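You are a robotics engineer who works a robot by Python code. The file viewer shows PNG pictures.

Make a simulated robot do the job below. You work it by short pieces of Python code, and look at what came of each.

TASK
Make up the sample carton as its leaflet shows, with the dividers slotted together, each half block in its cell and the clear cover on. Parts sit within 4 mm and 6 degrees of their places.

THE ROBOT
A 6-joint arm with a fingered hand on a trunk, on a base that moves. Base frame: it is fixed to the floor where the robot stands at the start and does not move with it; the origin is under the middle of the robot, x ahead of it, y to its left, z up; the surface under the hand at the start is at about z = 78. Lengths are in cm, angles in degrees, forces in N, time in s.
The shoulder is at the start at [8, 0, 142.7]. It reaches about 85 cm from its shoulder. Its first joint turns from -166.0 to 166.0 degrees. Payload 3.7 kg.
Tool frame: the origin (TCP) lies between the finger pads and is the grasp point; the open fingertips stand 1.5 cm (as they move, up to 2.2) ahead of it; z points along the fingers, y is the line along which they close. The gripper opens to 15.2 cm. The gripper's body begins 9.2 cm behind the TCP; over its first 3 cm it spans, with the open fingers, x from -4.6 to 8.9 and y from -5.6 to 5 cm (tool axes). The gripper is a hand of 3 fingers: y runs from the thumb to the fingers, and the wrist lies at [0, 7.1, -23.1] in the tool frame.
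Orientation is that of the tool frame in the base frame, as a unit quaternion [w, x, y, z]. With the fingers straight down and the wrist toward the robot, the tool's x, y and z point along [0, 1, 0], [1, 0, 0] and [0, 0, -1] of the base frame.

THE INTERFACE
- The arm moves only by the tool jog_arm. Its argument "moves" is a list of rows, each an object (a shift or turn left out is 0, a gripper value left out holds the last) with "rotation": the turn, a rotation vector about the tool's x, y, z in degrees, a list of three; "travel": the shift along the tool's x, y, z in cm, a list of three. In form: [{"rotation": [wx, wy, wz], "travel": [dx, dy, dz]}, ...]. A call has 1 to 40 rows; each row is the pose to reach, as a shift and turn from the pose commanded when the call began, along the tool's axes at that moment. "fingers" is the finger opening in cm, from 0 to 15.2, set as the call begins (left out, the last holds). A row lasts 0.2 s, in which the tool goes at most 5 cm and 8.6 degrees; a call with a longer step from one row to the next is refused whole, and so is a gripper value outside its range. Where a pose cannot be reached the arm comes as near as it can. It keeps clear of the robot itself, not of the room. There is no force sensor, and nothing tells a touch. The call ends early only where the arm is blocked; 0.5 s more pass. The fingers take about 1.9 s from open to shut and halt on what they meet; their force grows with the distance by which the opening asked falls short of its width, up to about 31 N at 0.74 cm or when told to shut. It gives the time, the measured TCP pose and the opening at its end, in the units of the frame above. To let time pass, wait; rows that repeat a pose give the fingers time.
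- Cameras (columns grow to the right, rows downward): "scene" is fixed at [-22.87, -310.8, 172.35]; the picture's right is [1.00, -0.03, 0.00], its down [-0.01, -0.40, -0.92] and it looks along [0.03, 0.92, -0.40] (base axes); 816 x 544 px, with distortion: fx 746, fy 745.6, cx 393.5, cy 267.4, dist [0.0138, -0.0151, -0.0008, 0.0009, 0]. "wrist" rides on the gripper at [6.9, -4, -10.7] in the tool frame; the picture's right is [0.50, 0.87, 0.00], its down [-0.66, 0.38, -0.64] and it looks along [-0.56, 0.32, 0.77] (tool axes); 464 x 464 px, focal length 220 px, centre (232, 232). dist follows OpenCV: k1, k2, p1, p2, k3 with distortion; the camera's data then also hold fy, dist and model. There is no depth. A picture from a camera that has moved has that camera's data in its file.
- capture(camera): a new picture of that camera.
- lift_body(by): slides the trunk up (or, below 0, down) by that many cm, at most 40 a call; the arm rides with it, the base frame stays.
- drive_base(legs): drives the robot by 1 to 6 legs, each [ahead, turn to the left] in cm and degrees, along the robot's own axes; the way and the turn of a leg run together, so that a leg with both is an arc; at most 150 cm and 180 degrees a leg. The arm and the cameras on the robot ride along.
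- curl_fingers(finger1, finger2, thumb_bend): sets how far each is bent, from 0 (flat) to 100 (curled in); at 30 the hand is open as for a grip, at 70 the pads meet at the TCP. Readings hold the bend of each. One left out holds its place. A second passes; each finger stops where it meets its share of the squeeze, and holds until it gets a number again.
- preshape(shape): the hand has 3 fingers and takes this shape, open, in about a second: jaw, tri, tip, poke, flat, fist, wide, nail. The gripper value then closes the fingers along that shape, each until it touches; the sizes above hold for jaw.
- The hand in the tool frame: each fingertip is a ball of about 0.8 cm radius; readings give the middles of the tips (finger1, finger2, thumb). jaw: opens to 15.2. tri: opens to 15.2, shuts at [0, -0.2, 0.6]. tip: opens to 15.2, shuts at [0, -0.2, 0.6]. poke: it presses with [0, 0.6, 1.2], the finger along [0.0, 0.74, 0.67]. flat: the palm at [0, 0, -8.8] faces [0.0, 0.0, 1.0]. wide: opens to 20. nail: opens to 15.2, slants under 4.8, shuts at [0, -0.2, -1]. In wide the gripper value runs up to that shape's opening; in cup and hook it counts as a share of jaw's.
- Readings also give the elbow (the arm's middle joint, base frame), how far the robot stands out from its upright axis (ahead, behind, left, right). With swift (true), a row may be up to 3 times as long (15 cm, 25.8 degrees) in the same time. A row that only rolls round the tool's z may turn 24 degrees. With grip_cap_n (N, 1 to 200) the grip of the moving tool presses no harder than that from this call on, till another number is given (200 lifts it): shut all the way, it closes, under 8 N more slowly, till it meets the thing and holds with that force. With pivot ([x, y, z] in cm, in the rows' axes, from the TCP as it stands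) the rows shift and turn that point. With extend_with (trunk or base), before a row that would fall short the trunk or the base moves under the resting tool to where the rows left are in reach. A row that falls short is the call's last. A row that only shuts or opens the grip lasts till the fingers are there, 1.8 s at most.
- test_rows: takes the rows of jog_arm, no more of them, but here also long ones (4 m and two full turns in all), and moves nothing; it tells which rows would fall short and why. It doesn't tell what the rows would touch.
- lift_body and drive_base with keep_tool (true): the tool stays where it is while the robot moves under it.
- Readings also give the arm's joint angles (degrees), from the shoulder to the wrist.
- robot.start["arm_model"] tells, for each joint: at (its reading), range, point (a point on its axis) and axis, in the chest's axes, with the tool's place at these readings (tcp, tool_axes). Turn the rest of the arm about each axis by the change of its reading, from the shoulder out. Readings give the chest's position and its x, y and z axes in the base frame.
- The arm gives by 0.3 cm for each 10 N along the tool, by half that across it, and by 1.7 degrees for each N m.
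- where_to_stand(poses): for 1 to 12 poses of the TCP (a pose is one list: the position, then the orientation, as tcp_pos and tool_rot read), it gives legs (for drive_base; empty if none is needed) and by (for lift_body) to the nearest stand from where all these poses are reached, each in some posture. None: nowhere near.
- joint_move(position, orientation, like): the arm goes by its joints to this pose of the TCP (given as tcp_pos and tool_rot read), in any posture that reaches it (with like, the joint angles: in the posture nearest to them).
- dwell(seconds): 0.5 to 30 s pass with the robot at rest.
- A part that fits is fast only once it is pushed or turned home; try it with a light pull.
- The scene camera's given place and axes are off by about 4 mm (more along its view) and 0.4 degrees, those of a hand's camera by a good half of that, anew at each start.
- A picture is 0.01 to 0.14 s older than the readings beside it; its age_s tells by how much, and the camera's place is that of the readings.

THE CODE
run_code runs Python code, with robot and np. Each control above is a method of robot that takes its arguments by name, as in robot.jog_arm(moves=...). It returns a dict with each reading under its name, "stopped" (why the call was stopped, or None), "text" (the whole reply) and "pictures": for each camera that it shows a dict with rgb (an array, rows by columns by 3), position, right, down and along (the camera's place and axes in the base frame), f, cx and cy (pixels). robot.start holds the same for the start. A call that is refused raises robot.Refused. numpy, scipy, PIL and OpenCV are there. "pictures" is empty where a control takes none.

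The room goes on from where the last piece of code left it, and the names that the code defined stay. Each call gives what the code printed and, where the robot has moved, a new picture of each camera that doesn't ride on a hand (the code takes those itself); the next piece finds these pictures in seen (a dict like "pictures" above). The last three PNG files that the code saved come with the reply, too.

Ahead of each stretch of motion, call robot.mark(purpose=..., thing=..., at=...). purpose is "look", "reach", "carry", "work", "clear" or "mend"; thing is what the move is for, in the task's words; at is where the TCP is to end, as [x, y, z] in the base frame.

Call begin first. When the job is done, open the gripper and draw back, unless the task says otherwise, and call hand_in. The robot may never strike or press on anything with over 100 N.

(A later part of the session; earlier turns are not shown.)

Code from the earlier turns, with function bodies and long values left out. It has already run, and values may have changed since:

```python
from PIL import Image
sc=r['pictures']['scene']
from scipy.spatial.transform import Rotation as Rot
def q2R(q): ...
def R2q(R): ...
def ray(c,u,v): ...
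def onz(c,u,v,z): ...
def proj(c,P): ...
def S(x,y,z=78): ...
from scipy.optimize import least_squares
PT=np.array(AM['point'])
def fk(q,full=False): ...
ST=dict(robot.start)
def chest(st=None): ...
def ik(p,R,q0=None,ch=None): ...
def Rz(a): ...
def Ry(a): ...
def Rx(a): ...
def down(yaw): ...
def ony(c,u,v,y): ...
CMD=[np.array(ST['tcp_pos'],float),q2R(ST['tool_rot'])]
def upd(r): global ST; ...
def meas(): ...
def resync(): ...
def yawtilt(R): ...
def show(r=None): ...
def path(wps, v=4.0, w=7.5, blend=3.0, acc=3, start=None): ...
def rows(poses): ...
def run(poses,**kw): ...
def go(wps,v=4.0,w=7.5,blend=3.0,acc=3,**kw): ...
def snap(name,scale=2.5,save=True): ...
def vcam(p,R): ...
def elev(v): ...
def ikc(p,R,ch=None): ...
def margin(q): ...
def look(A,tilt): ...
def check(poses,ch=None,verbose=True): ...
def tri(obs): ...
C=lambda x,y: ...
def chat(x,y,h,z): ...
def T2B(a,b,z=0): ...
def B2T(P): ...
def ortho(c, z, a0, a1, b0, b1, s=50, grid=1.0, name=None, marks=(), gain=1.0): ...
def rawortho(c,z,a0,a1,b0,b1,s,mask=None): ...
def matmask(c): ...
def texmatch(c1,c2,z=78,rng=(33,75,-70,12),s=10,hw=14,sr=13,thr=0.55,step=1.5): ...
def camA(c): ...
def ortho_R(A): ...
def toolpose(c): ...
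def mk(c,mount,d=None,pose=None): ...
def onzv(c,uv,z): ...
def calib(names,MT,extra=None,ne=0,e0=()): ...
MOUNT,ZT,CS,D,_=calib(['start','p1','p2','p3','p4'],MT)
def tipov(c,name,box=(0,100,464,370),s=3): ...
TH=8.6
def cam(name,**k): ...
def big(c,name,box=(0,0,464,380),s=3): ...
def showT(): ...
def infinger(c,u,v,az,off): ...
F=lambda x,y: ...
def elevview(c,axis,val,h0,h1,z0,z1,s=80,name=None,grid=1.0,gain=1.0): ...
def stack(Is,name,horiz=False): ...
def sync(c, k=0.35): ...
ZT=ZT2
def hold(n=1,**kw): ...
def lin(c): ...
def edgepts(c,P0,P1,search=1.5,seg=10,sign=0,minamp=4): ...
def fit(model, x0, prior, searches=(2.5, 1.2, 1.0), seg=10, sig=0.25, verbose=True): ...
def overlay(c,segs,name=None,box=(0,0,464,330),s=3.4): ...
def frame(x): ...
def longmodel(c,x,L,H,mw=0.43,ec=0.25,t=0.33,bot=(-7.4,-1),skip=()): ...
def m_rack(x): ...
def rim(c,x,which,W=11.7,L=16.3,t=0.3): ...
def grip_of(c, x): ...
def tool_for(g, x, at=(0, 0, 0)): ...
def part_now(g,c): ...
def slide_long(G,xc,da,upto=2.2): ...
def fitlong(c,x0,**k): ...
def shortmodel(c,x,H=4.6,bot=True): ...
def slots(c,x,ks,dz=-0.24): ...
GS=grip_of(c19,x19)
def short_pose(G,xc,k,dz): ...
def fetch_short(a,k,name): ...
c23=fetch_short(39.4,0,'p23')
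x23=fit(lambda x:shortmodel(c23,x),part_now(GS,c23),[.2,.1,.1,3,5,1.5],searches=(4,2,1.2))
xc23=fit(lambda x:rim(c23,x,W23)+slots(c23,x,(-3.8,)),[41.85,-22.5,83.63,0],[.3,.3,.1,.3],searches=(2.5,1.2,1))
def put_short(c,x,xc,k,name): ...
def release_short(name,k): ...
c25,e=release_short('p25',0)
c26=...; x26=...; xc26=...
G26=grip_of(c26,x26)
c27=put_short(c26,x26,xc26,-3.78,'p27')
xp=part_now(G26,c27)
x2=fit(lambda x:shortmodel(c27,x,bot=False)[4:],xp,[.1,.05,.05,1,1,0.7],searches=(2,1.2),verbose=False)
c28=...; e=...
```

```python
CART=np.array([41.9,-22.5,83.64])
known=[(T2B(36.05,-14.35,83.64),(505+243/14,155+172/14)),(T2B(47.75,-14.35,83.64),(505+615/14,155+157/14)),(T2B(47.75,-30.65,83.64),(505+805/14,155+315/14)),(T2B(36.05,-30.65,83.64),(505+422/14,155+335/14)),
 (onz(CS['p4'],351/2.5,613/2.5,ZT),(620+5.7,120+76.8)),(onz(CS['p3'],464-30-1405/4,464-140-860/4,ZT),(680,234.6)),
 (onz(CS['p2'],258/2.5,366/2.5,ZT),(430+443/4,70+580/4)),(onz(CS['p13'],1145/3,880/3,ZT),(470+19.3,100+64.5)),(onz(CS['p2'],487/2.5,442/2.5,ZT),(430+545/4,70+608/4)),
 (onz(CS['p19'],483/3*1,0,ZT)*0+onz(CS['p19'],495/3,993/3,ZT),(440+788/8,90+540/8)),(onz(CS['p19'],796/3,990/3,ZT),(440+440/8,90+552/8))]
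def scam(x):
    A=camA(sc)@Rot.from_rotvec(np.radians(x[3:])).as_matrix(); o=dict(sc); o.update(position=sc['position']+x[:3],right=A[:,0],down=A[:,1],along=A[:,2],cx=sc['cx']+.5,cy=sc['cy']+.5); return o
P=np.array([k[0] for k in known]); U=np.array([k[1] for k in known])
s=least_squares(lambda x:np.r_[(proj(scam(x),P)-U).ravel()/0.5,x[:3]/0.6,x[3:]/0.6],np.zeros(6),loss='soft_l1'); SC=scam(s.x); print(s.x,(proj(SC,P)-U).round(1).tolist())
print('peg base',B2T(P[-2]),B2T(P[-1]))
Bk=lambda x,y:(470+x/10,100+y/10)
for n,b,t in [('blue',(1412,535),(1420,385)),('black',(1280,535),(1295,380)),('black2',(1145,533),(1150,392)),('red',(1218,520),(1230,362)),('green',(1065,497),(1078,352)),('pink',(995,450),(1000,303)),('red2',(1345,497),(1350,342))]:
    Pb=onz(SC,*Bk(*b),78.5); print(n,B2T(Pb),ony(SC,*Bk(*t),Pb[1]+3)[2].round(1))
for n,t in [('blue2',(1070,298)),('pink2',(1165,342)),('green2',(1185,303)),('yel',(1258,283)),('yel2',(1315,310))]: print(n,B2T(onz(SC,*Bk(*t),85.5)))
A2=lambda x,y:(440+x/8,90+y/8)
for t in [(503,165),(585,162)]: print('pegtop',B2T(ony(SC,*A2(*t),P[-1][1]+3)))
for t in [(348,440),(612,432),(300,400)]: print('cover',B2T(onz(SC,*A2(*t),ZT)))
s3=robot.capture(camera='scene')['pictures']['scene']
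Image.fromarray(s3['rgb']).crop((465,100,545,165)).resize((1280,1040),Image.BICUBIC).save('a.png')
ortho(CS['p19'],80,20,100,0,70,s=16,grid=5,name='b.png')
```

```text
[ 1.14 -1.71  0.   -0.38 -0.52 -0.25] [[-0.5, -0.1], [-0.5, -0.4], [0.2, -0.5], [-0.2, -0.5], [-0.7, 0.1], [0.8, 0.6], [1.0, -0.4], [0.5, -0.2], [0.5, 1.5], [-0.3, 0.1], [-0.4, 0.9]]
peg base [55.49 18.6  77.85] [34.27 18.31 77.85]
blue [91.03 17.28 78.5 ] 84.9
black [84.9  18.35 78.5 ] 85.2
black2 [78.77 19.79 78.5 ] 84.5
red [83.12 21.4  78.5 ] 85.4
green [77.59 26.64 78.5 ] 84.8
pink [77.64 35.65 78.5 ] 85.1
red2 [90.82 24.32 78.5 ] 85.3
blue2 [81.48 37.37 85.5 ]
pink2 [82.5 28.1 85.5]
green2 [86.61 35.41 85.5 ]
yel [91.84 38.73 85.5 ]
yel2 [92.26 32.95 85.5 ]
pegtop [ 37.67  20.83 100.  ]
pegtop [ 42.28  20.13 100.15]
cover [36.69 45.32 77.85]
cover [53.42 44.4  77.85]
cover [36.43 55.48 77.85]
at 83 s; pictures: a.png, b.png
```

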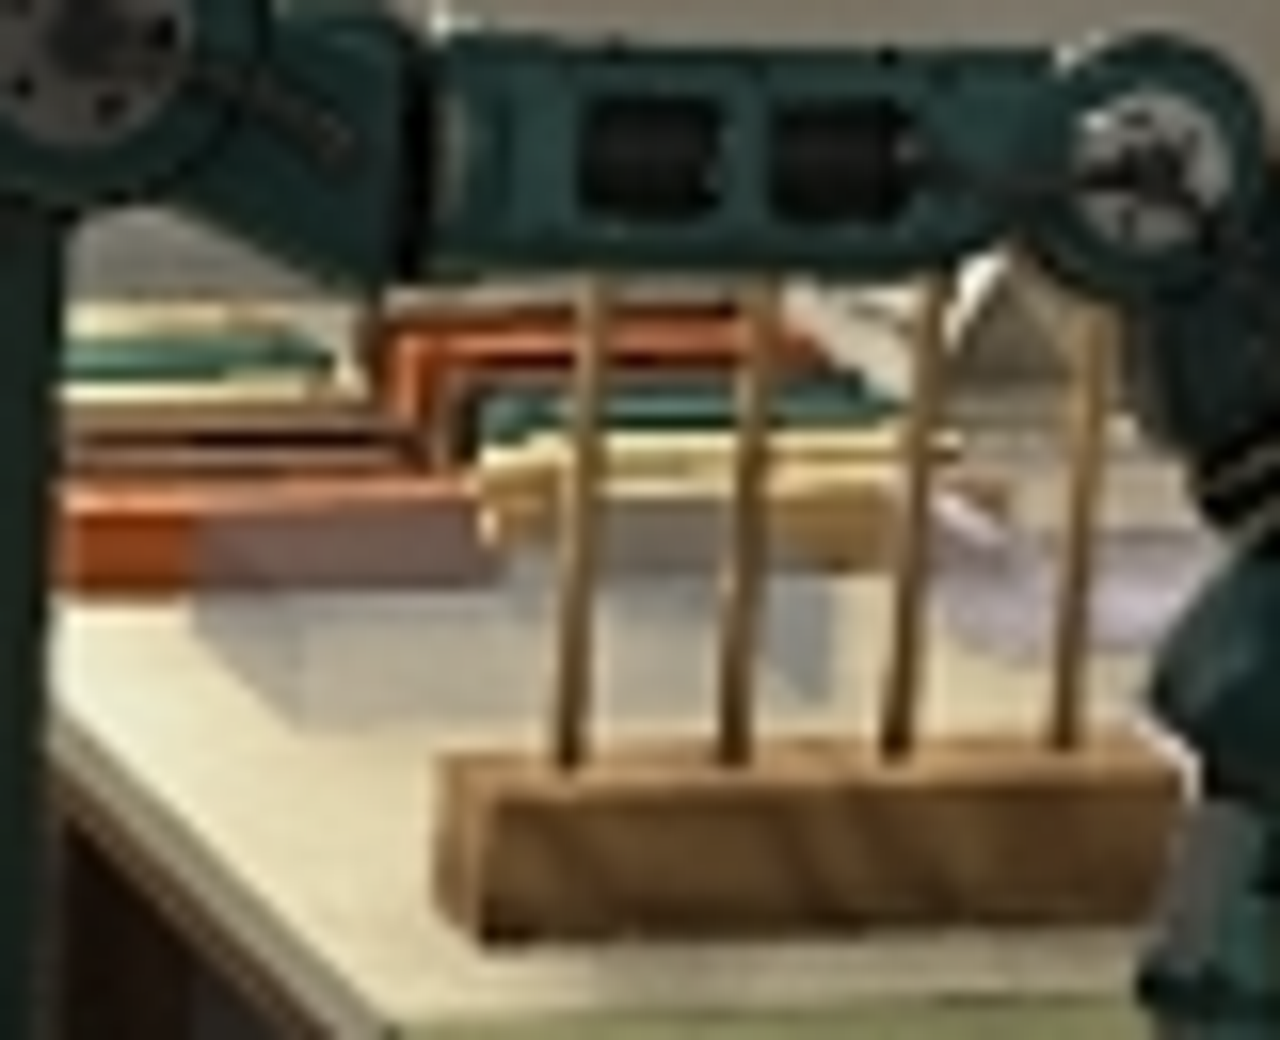

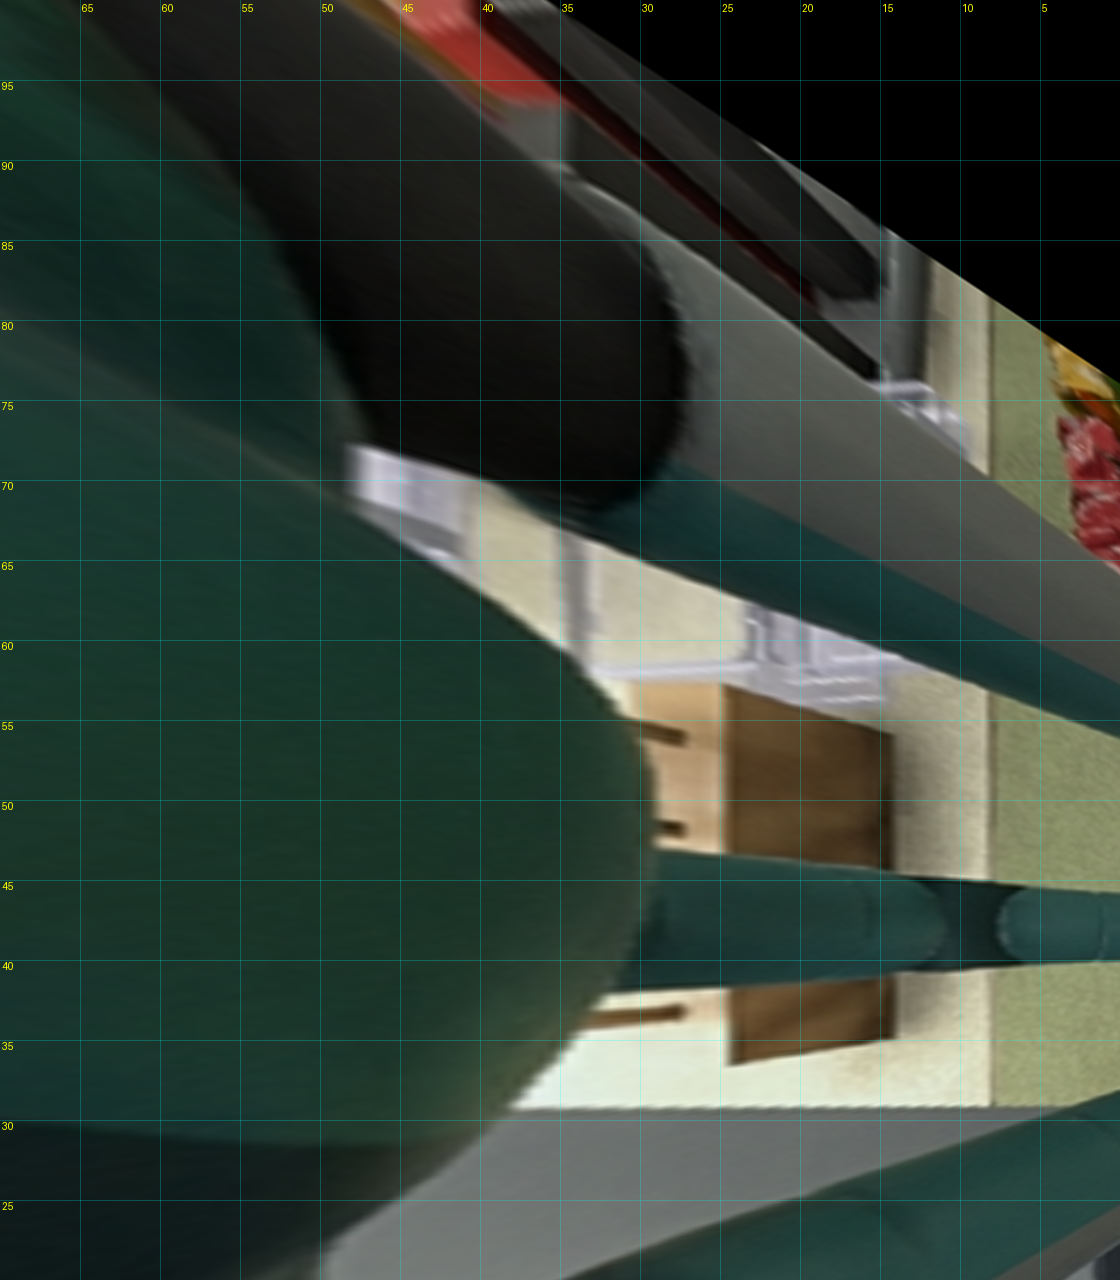

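```python
Image.fromarray(np.hstack([sc['rgb'][180:320,370:440],s3['rgb'][180:320,400:480]])).resize((150*7,140*7),Image.BICUBIC).save('b.png')
for u in (389.5,416): print('col',ony(SC,u,200,-9))
sync(c28,0.5)
def dT(y): return down(TH+y)
wp=[(CMD[0]+[0,0,4],CMD[1]),(T2B(56,-8,95),dT(110))]
m,d=check(path(wp))
robot.mark(purpose='reach',thing='half block',at=list(T2B(81,37,85)))
if m>3:
    go(wp,fingers=7); c29=cam('p29'); big(c29,'a.png')
```

```text
col [-17.96  -9.    69.52]
col [-6.62 -9.   69.45]
n 9 min margin 15.7 at 0 dmax 53.3 end [-84.  26.   0.  71. -40. -99. -90.]
t 84.9 stop None p [56.62  0.52 95.04] d [0.05 0.06 0.04] yaw 118.7 zax [0.22 0.06] dR [ 0.06 -0.22  0.11] open 6.92 q [-84.2, 25.6, 0.0, 71.5, -40.3, -98.9, -90.0] elb [31.12, -8.23, 118.28]
at 85 s; pictures: scene, b.png, a.png
```

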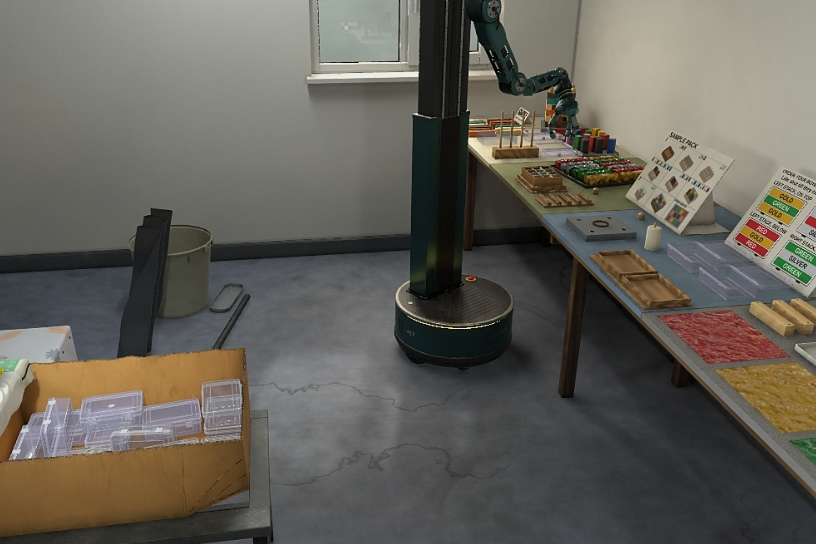

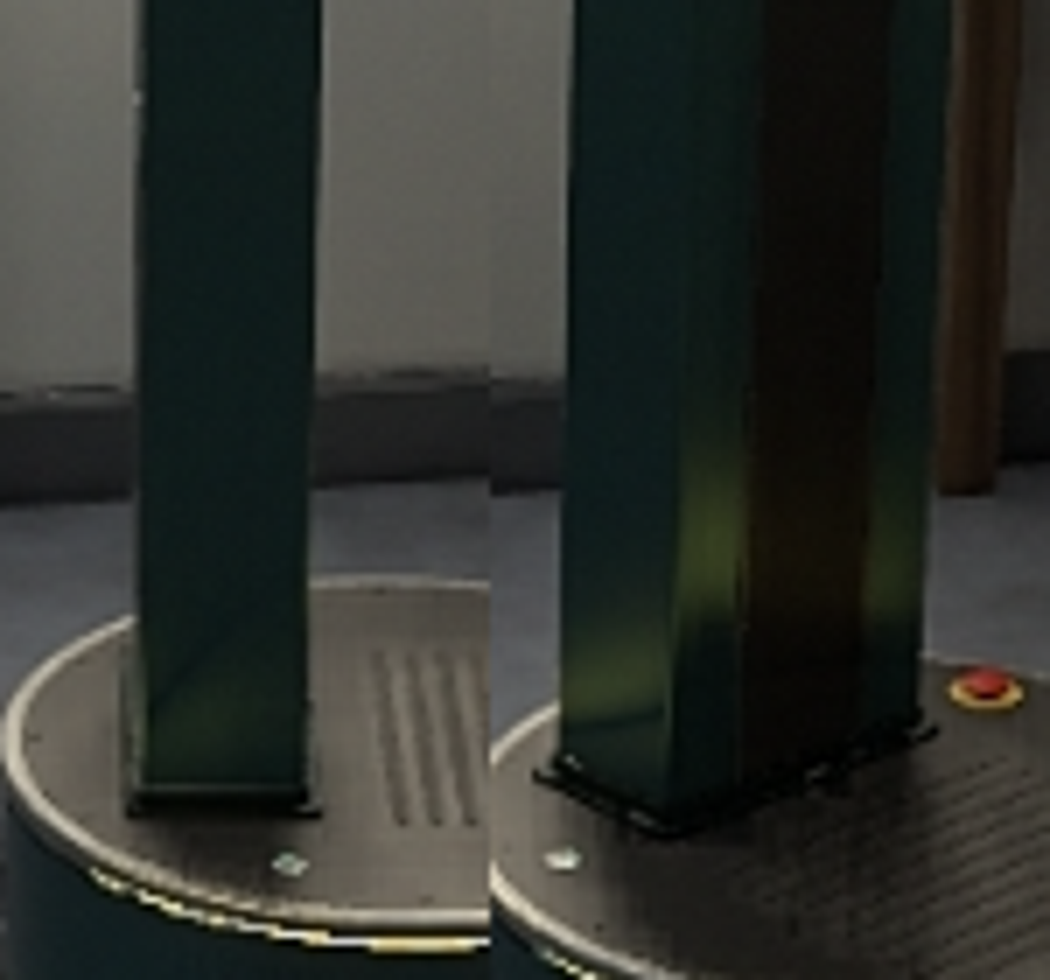

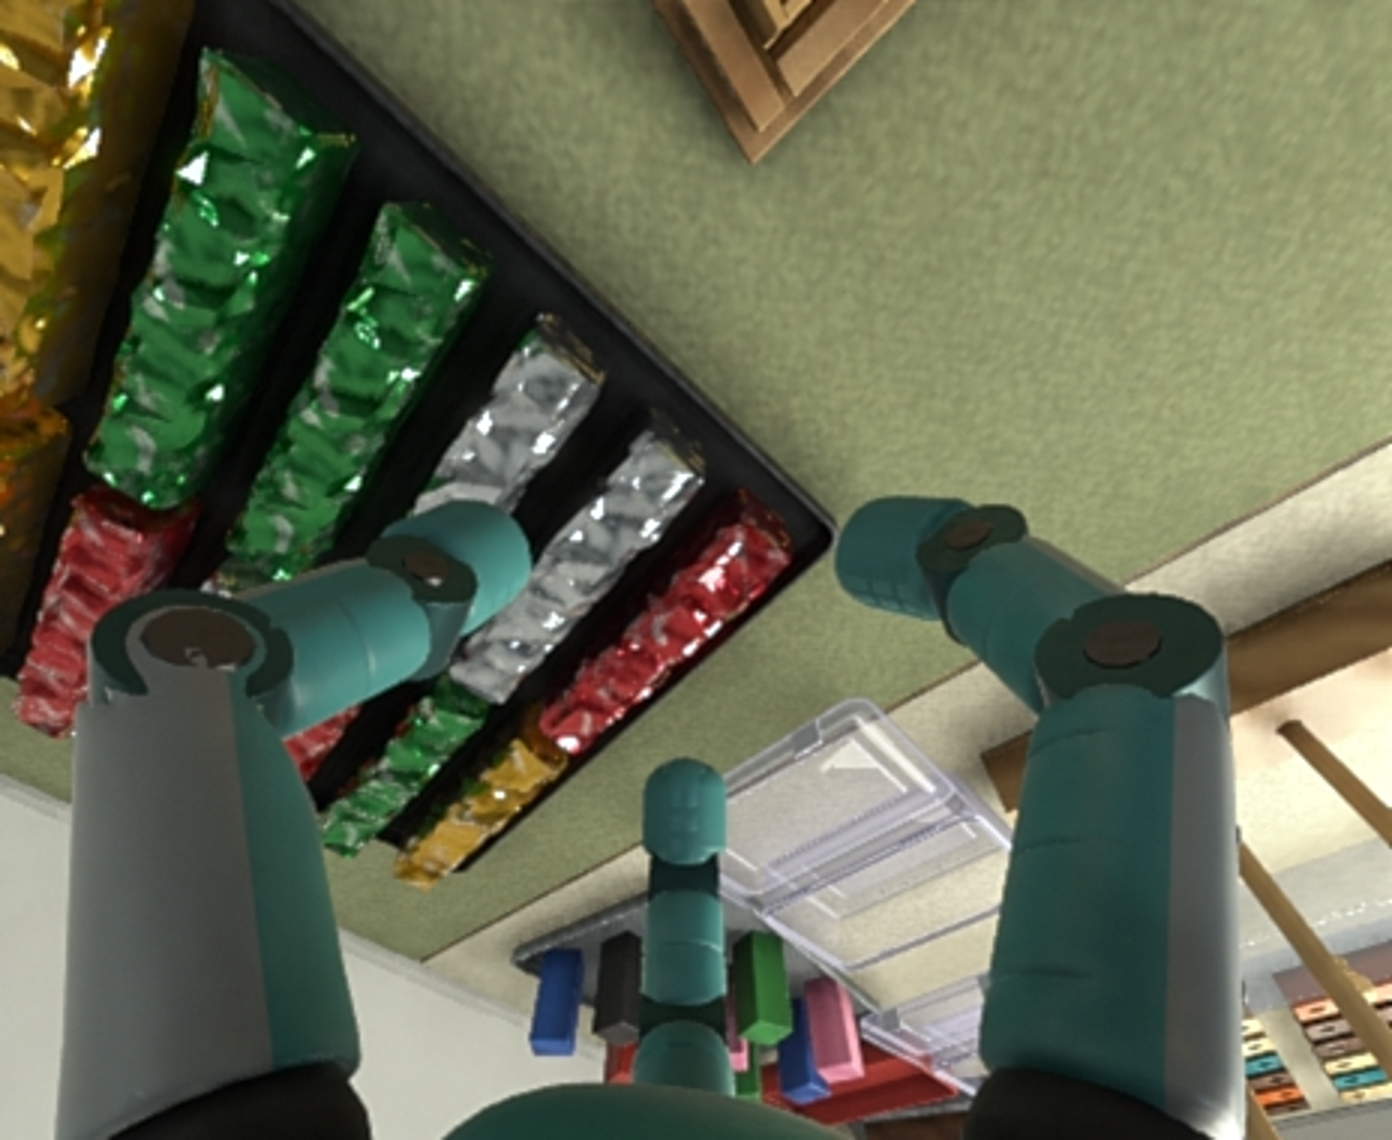

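```python
for n,w_,s_ in [('blue',(552,1047),(1420,390)),('black',(622,1033),(1297,385)),('green',(768,1033),(1080,357)),('pink',(843,1072),(1002,308)),('blue2',(808,1095),(1072,302))]:
    Pp,res=tri([(c29,w_[0]/3,w_[1]/3),(SC,*Bk(*s_))]); print(n,B2T(Pp),res)
print('peg',B2T(onz(c29,1288/3,727/3,82.4)))
def chT(a,b,h,z): return T2B(a,b,z),Rz(TH+h)
ca,cb=29.5,13
for n,P,zs in [('far',(93,40,84.7),(131,135,138)),('far hover',(93,40,94),(140,144)),('near',(79,20,84.7),(140,147.6)),('left',(78,37,84.7),(138,143,147.6)),('mid',(86,29,84.7),(135,140,143)),('cell near hover',(38,-17,93),(140,144,147.6)),('cell far',(45.7,-28,86),(140,147.6)),('cover',(45,51,86),(147.6,)),('cover hi',(45,51,96),(147.6,))]:
    az=np.degrees(np.arctan2(P[1]-cb,P[0]-ca-8))
    for z in zs:
        ch=chT(ca,cb,0,z); ok=[y for y in range(-90,270,5) if margin(ikc(T2B(*P),dT(y),ch)[0])>4 and ikc(T2B(*P),dT(y),ch)[1]<59.8 and 0<y-az<180]
        print(n,z,'az %.0f r %.0f'%(az,np.hypot(P[1]-cb,P[0]-ca-8)),(ok[0],ok[-1]) if ok else None)
def simdrive(legs,st):
    a,b,h=st; out=[]
    for L,t in legs:
        for i in range(20):
            h+=t/40; a+=L/20*np.cos(np.radians(h)); b+=L/20*np.sin(np.radians(h)); h+=t/40; out.append((a,b,h))
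    return out
cp,cR=chest(); st=(*B2T(cp)[:2],np.degrees(np.arctan2(cR[1,0],cR[0,0]))-TH); print(st)
def legs_of(x): return [[0,x[0]],[x[1],0],[x[2],-(st[2]+x[0])]]
s=least_squares(lambda x:np.r_[np.array(simdrive(legs_of(x),st)[-1][:2])-[ca,cb],(x[2]-20)*.1],[130,15,20]); LEGS=[[round(float(a),1),round(float(b),1)] for a,b in legs_of(s.x)]; print(LEGS)
tr=simdrive(LEGS,st); print(tr[-1])
print('column a max',max(max(a+x*np.cos(np.radians(h))-y*np.sin(np.radians(h)) for x in(-18,-6.5) for y in(-10.5,10.5)) for a,b,h in tr))
print([round(margin(ikc(*CMD,chT(a,b,h,147.6))[0])) for a,b,h in tr[::3]])
```

```text
blue [90.88 17.97 85.31] [[0.0, -0.1], [0.1, 0.0]]
black [85.45 19.61 85.32] [[-0.1, 0.3], [-0.0, 0.1]]
green [77.17 25.69 85.56] [[-0.1, 0.1], [0.0, 0.1]]
pink [76.66 34.53 85.79] [[-0.5, 0.5], [-0.2, 0.2]]
blue2 [82.03 38.26 85.1 ] [[0.1, -0.2], [0.1, -0.0]]
peg [42.48 20.45 82.4 ]
far 131 az 26 r 62 (190, 195)
far 135 az 26 r 62 None
far 138 az 26 r 62 None
far hover 140 az 26 r 62 (185, 195)
far hover 144 az 26 r 62 None
near 140 az 10 r 42 (75, 180)
near 147.6 az 10 r 42 (85, 180)
left 138 az 31 r 47 (85, 200)
left 143 az 31 r 47 (115, 200)
left 147.6 az 31 r 47 (150, 200)
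mid 135 az 18 r 51 (95, 185)
mid 140 az 18 r 51 (120, 190)
mid 143 az 18 r 51 (135, 190)
cell near hover 140 az -89 r 30 (20, 80)
cell near hover 144 az -89 r 30 (10, 80)
cell near hover 147.6 az -89 r 30 (0, 80)
cell far 140 az -79 r 42 (-5, 90)
cell far 147.6 az -79 r 42 (-15, 90)
cover 147.6 az 79 r 39 (90, 250)
cover hi 147.6 az 79 r 39 (165, 245)
(np.float64(9.451397703995331), np.float64(-13.808576372708076), np.float64(-58.30072701440587))
[[0.0, 130.8], [16.5, 0.0], [20.0, -72.5]]
(np.float64(29.49009259177805), np.float64(12.982199644233555), np.float64(-0.0007270144058253436))
column a max 22.990225824649773
[15, 14, 14, 16, 19, 22, 25, 27, 28, 29, 31, 33, 35, 36, 38, 36, 32, 28, 25, 22]
at 85 s; pictures: none, as the robot has not moved
```

```python
ca,cb=31.2,15.5
s=least_squares(lambda x:np.r_[np.array(simdrive(legs_of(x),st)[-1][:2])-[ca,cb],(x[2]-20)*.1],[130,15,20]); LEGS=[[round(float(a),1),round(float(b),1)] for a,b in legs_of(s.x)]; print(LEGS)
tr=simdrive(LEGS,st)
print('column a max',max(max(a+x*np.cos(np.radians(h))-y*np.sin(np.radians(h)) for x in(-18,-6.5) for y in(-10.5,10.5)) for a,b,h in tr))
mm=[round(margin(ikc(*CMD,chT(a,b,h,147.6))[0])) for a,b,h in tr]; print(min(mm))
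if min(mm)>5:
    r=upd(robot.drive_base(legs=LEGS,keep_tool=True)); show(); print(r['text'][:300]); print(B2T(chest()[0]),ST['robot x, y, heading'])
```

```text
[[0.0, 129.0], [19.5, 0.0], [20.0, -70.7]]
column a max 24.696618537260566
13
t 117.6 stop None p [56.84  0.9  95.06] d [0.27 0.44 0.06] yaw 119.2 zax [-0.03  0.11] dR [0.11 0.03 0.58] open 6.92 q [49.3, -12.2, 0.0, 119.9, -14.0, -70.1, -159.1] elb [33.63, 23.91, 113.49]
t: 117.6
tcp_pos: [56.84, 0.9, 95.06]
tool_rot: [0.0, -0.252, 0.968, 0.001]
opening: 6.92
shape: jaw
bend: [51.0, 52.0, 52.0]
fingertips: [[3.76, 2.21, 0.77], [-3.7, 2.11, 0.68], [-0.04, -4.21, 0.61]]
joint angles: [49.3, -12.2, 0.0, 119.9, -14.0, -70.1, -159.1]
elbow: [33.63, 23.91, 113.49]
trunk t
[ 31.22  15.57 147.59] [28.62, 20.56, 9.3]
at 118 s; pictures: scene
```

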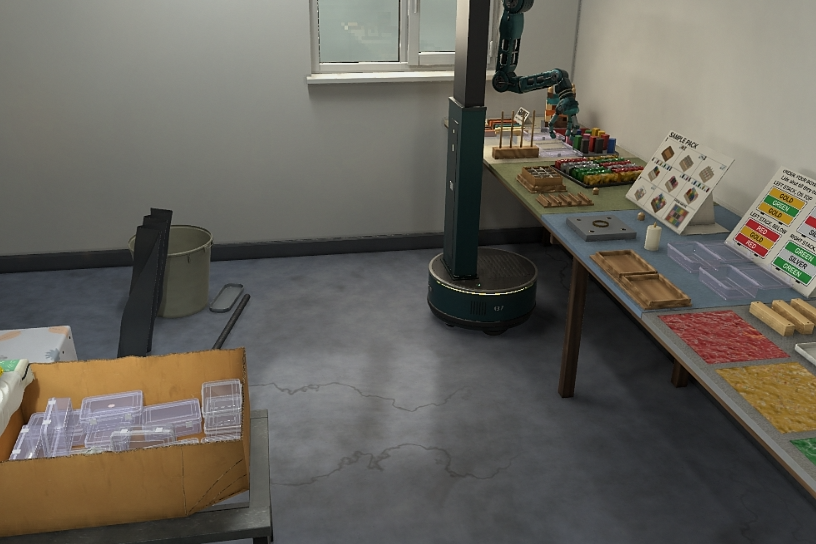

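```python
c30=cam('p30'); sync(c30,1)
wp=[(T2B(84,25,97),dT(150))]
m,d=check(path(wp))
if m>3:
    go(wp); c31=cam('p31'); big(c31,'a.png'); ortho(c31,85.3,72,98,12,44,s=40,name='b.png',grid=2); print(B2T(c31['pose'][0]))
```

```text
n 13 min margin 14.4 at 0 dmax 49.2 end [ -18.   19.    0.   86.  -29.  -78. -132.]
t 120.8 stop None p [79.41 37.51 96.88] d [ 0.09  0.23 -0.12] yaw 158.8 zax [ 0.03 -0.25] dR [-0.25 -0.03  0.21] open 6.93 q [-18.1, 19.5, 0.0, 85.5, -29.8, -77.7, -132.3] elb [49.57, 28.31, 116.45]
[84.13 25.1  96.86]
at 121 s; pictures: scene, a.png, b.png
```

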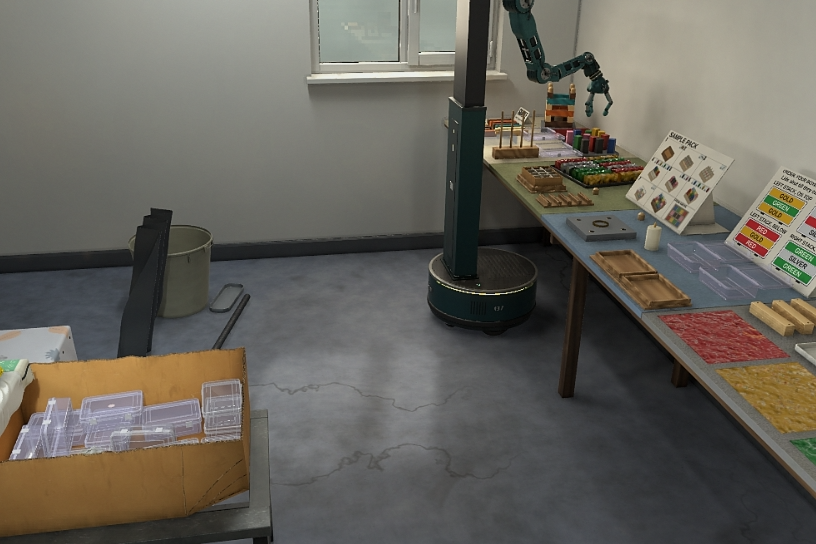

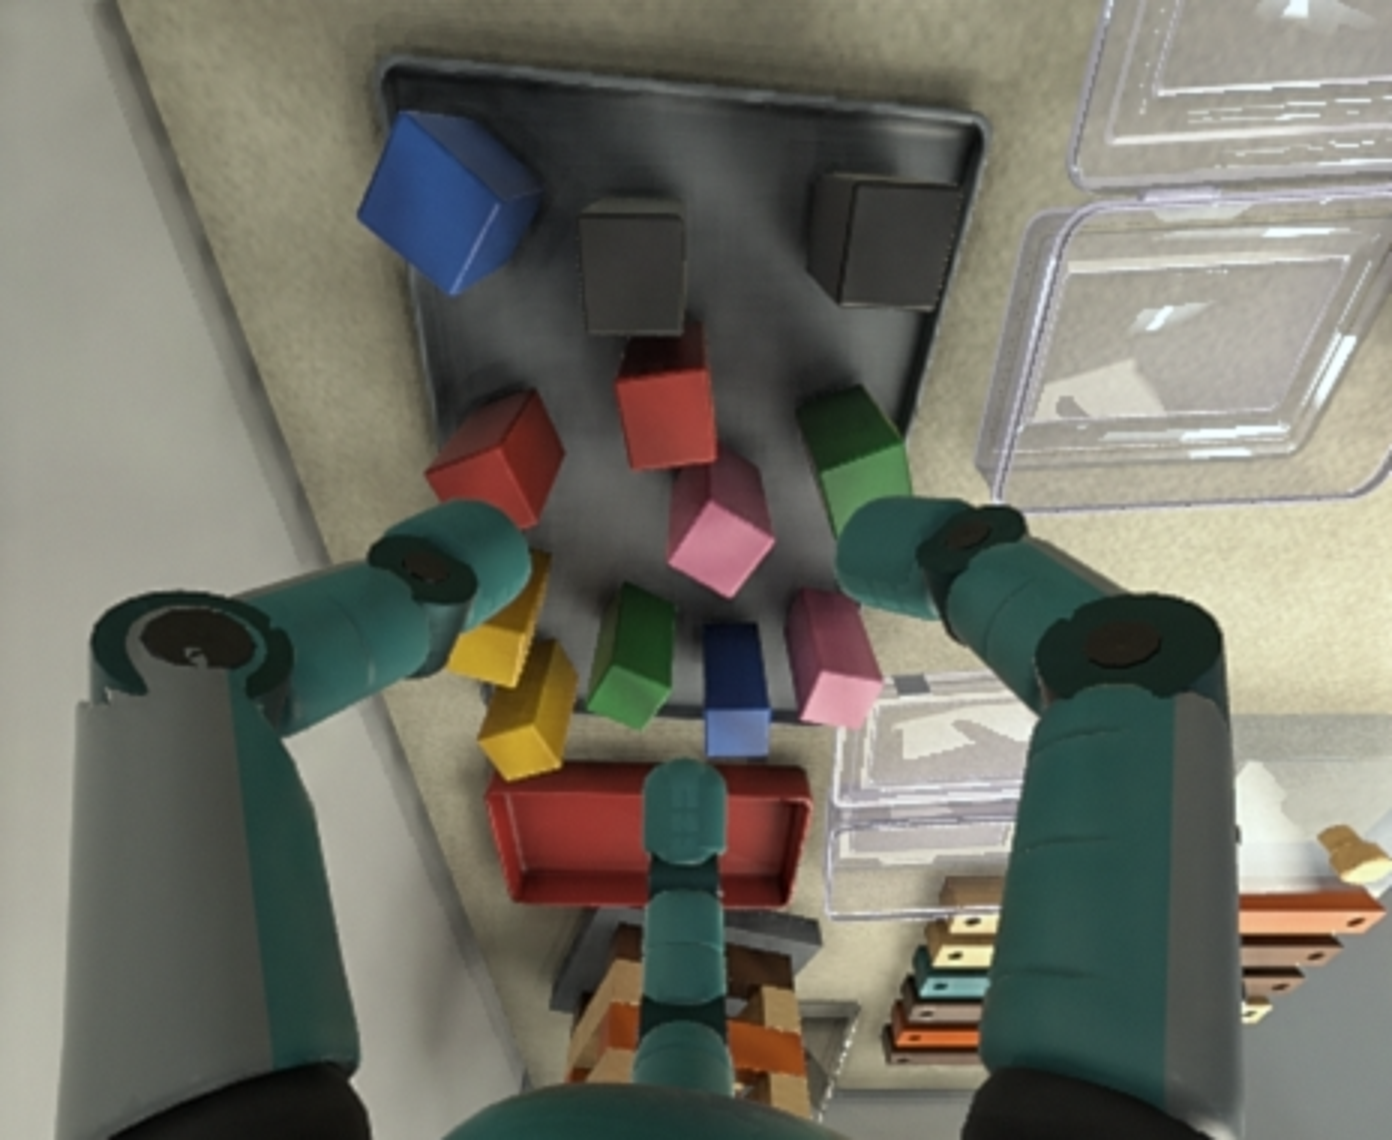

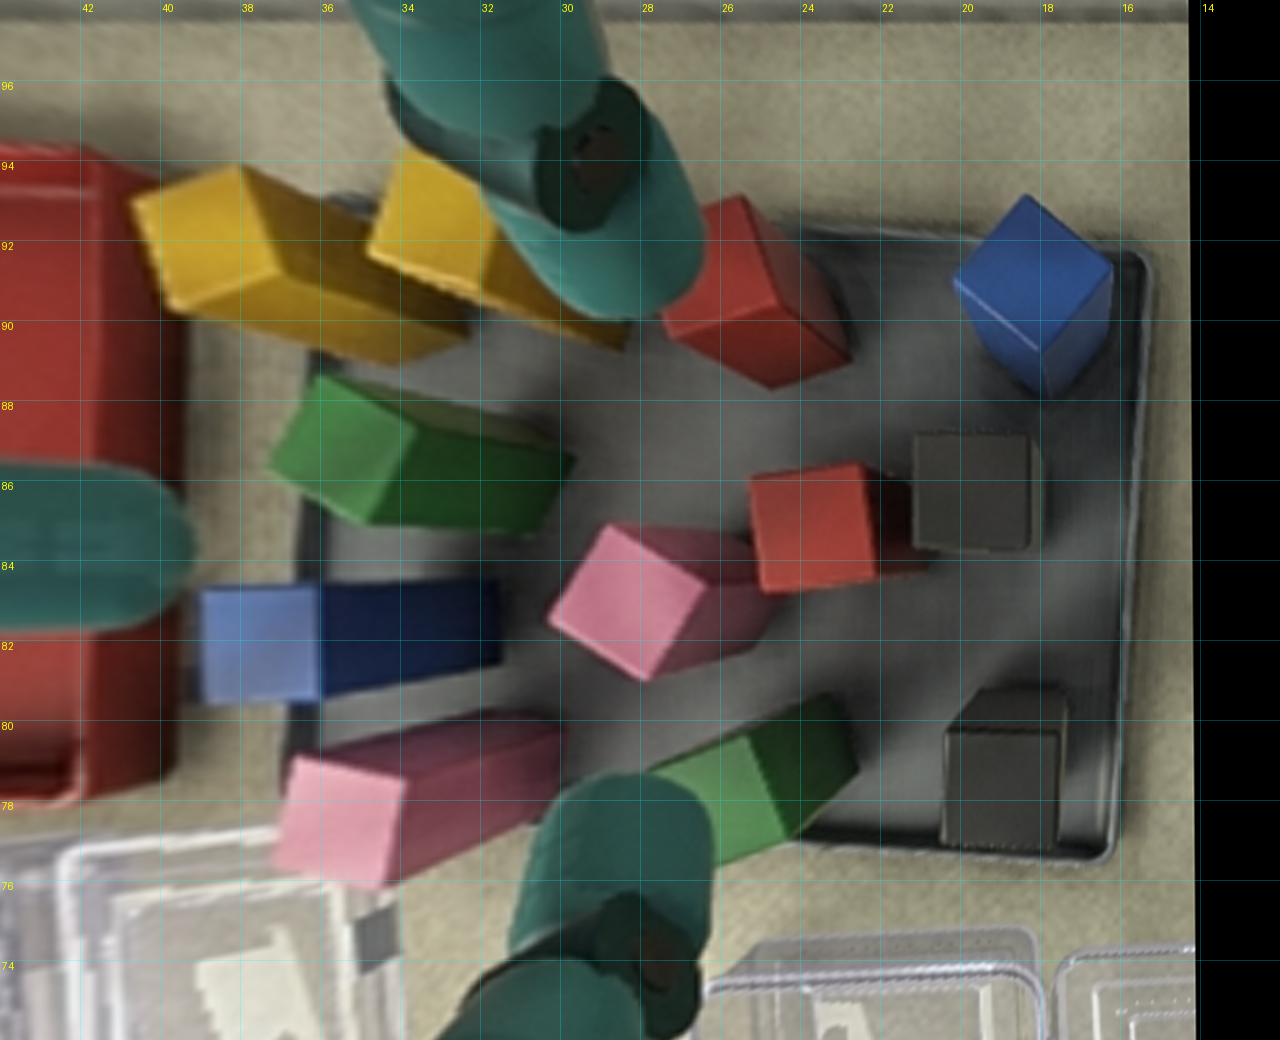

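```python
raw=dict(blueA=[(1026,194),(1114,268),(1040,352),(953,280)],blackA=[(913,432),(1031,432),(1031,551),(913,549)],blackB=[(945,729),(1062,732),(1058,850),(941,846)],
redA=[(750,477),(864,464),(877,580),(762,594)],redB=[(742,195),(776,304),(668,339),(634,230)],pinkA=[(609,523),(707,585),(646,682),(548,620)],greenA=[(748,736),(790,843),(682,885),(640,778)],
pinkB=[(296,756),(407,781),(383,890),(272,866)],blueB=[(201,589),(318,585),(321,700),(203,704)],greenB=[(318,373),(418,428),(365,525),(266,470)],yellowA=[(367,252),(407,145),(514,187),(474,294)],yellowB=[(132,203),(240,165),(279,273),(170,311)])
BL={}
for n,q in raw.items():
    q=np.array([(98-y/40,44-x/40) for x,y in q]); e=np.roll(q,-1,0)-q; ang=np.degrees(np.angle(np.exp(4j*np.arctan2(e[:,1],e[:,0])).mean())/4)
    BL[n]=np.r_[q.mean(0),ang]; print(n,BL[n],np.linalg.norm(e,axis=1).mean().round(2))
def sqdist(P,b,h=1.5):
    c_,s_=np.cos(np.radians(b[2])),np.sin(np.radians(b[2])); d=P-b[:2]; q=np.abs(np.c_[d@[c_,s_],d@[-s_,c_]])-h
    return np.linalg.norm(np.maximum(q,0),axis=1)+np.minimum(q.max(1),0)
def U2(a): return np.array([np.cos(np.radians(a)),np.sin(np.radians(a))])
FAZ=dict(f1=60,f2=-60,th=180)
OFF=0.3
def grasp_geo(b,yaw):
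    # which finger meets a face squarely; the TCP stands OFF away from it
    for f,a in FAZ.items():
        if abs((yaw+a-b[2]+45)%90-45)<10: return f,b[:2]-OFF*U2(yaw+a)
def clear(n,yaw,others,r=3.15,ext=2.25):
    f,t=grasp_geo(BL[n],yaw)
    P=np.vstack([t+np.linspace(r,r+ext-1.05,5)[:,None]*U2(yaw+a) for a in FAZ.values()])
    return min([sqdist(P,BL[o]).min()-1.05 for o in others if o!=n]+[9])
SH=B2T(chest()[0]+chest()[1]@PT[1]); print(SH)
def chz(z): return np.r_[chest()[0][:2],z],chest()[1]
def options(n):
    b=BL[n]; az=np.degrees(np.arctan2(b[1]-SH[1],b[0]-SH[0])); out=[]
    for k in range(0,9):
        yaw=b[2]+30*k
        if not 70<yaw-az<168: continue
        for z in np.arange(147.6,126,-1):
            q,d=ikc(T2B(b[0],b[1],85),dT(yaw),chz(z)); q2,d2=ikc(T2B(b[0],b[1],88),dT(yaw),chz(z))
            if margin(q)>4 and d<59.5 and margin(q2)>4: out.append((yaw,z)); break
    return out
for n in BL: print(n,[(round(y),grasp_geo(BL[n],y)[0],round(z),round(clear(n,y,BL),1)) for y,z in options(n)])
```

```text
blueA [ 91.16  18.17 -40.34] 2.83
blackA [85.72 19.7  -0.24] 2.95
blackB [78.27 18.96 -1.83] 2.93
redA [84.78 23.67  6.42] 2.91
redB [91.33 26.38 17.64] 2.85
pinkA [ 82.94  28.31 -32.24] 2.88
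greenA [77.74 26.12 21.34] 2.89
pinkB [ 77.42  35.51 -12.4 ] 2.82
blueB [81.89 37.48  1.6 ] 2.91
greenB [ 86.78  35.46 -28.68] 2.8
yellowA [ 92.51  32.99 -20.96] 2.86
yellowB [92.05 38.87 19.46] 2.87
[ 39.28  15.65 147.59]
blueA [(80, 'f1', 133, np.float64(-0.2)), (110, 'f2', 140, np.float64(-1.6)), (140, 'th', 144, np.float64(0.0)), (170, 'f1', 147, np.float64(1.0))]
blackA [(90, 'th', 143, np.float64(-0.4)), (120, 'f1', 148, np.float64(0.1)), (150, 'f2', 148, np.float64(-1.7))]
blackB [(88, 'th', 148, np.float64(0.5)), (118, 'f1', 148, np.float64(1.5)), (148, 'f2', 148, np.float64(0.6))]
redA [(96, 'th', 144, np.float64(-2.1)), (126, 'f1', 148, np.float64(-1.2)), (156, 'f2', 148, np.float64(-1.0))]
redB [(108, 'th', 135, np.float64(0.4)), (138, 'f1', 141, np.float64(-0.4)), (168, 'f2', 145, np.float64(0.9))]
pinkA [(88, 'f1', 143, np.float64(-1.0)), (118, 'f2', 147, np.float64(-2.0)), (148, 'th', 148, np.float64(-1.4)), (178, 'f1', 148, np.float64(0.1))]
greenA [(111, 'th', 148, np.float64(0.4)), (141, 'f1', 148, np.float64(0.8)), (171, 'f2', 148, np.float64(-0.1))]
pinkB [(108, 'f1', 147, np.float64(-1.3)), (138, 'f2', 148, np.float64(1.1)), (168, 'th', 148, np.float64(0.0))]
blueB [(122, 'f1', 143, np.float64(-0.6)), (152, 'f2', 148, np.float64(-1.7)), (182, 'th', 148, np.float64(-0.8))]
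greenB [(121, 'f2', 139, np.float64(-0.2)), (151, 'th', 144, np.float64(-0.3)), (181, 'f1', 147, np.float64(-0.1))]
yellowA [(129, 'f2', 133, np.float64(0.1)), (159, 'th', 139, np.float64(-1.3))]
yellowB [(139, 'f1', 131, np.float64(-0.0)), (169, 'f2', 137, np.float64(-0.2))]
at 121 s; pictures: none, as the robot has not moved
```

```python
from functools import lru_cache
OPT={n:[o for o in options(n) if grasp_geo(BL[n],o[0])[0]!='th'] for n in BL}
names=list(BL); col=lambda n:n[:-1]
@lru_cache(None)
def best(rem):
    if not rem: return (0,())
    k=12-len(rem); out=None
    for n in rem:
        if k<4 and (col(n) in('black','pink') or sum(col(m)==col(n) for m in rem)<2): continue
        if 4<=k<8 and col(n) not in('black','pink'): continue
        for y,z in OPT[n]:
            cl=clear(n,y,rem); cost=np.exp(-3*min(cl,1.5))+0.002*(147.6-z)-(0.003 if grasp_geo(BL[n],y)[0]=='f2' else 0)
            c2,s2=best(tuple(m for m in rem if m!=n))
            if out is None or cost+c2<out[0]: out=(cost+c2,((n,round(float(y),1),grasp_geo(BL[n],y)[0],round(float(z),1),round(float(cl),2)),)+s2)
    return out
for s in best(tuple(names))[1]: print(s)
```

```text
('greenA', 141.3, 'f1', 147.6, 0.81)
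('yellowA', 129.0, 'f2', 132.6, 0.07)
('redB', 167.6, 'f2', 144.6, 1.04)
('blueA', 169.7, 'f1', 146.6, 1.89)
('blackA', 119.8, 'f1', 147.6, 0.12)
('blackB', 148.2, 'f2', 147.6, 3.87)
('pinkA', 177.8, 'f1', 147.6, 0.88)
('pinkB', 137.6, 'f2', 147.6, 1.07)
('redA', 156.4, 'f2', 147.6, 5.44)
('greenB', 181.3, 'f1', 146.6, 0.09)
('blueB', 151.6, 'f2', 147.6, 4.67)
('yellowB', 169.5, 'f2', 136.6, 9.0)
at 121 s; pictures: none, as the robot has not moved
```

```python
ZB=85.3
def topmodel(c,x,h=1.46,sides=(0,1,2,3),span=1.15):
    F,R=frame([x[0],x[1],x[2],x[3],0,0]); S=[]
    for k in sides:
        n=np.r_[U2(90*k),0]; t=np.r_[U2(90*k+90),0]
        S.append((c,F(*(n*h-t*span)),F(*(n*h+t*span)),None))
    return S
def boxsegs(c,x,h=1.5,H=7.0):
    F,R=frame(x); cs=[(h,h),(-h,h),(-h,-h),(h,-h)]; S=[]
    for i in range(4):
        p,q=cs[i],cs[(i+1)%4]; S+=[(c,F(*p,0),F(*q,0),None),(c,F(*p,-H),F(*q,-H),None),(c,F(*p,0),F(*p,-H),None)]
    return S
sync(c31,0.6)
n,yaw='greenA',141.3
f,t=grasp_geo(BL[n],yaw)
robot.mark(purpose='reach',thing='green half block',at=list(T2B(*t,85.05)))
wp=[(T2B(*t,91),dT(yaw)),(T2B(*t,88.3),dT(yaw))]; check(path(wp))
go(wp,v=2.5,blend=2,fingers=4.7); showT(); print(ST['fingertips'])
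c32=cam('p32'); overlay(c32,sum([boxsegs(c32,[*BL[m][:2],ZB,BL[m][2],0,0]) for m in BL],[]),'a.png',box=(0,0,464,340),s=3.2)
ortho(c32,ZB,72,90,14,34,s=60,name='b.png')
```

```text
n 5 min margin 37.3 at 1 dmax 51.4 end [ -24.   12.    0.   78.  -37.  -73. -111.]
t 122.4 stop None p [73.06 37.56 88.43] d [-0.16 -0.05  0.13] yaw 149.8 zax [0.04 0.16] dR [ 0.16 -0.04 -0.06] open 4.63 q [-23.8, 11.3, 0.0, 78.8, -36.6, -73.2, -111.4] elb [45.09, 26.99, 114.72]
T meas [77.86 26.21 88.43] cmd [78.02 26.23 88.3 ] tips [[74.9, 25.11, 87.81], [78.39, 29.29, 87.8], [80.32, 24.19, 87.86]] bend [58.0, 58.0, 58.0]
[[2.71, 1.61, 0.61], [-2.73, 1.51, 0.64], [0.04, -3.19, 0.57]]
at 122 s; pictures: scene, a.png, b.png
```

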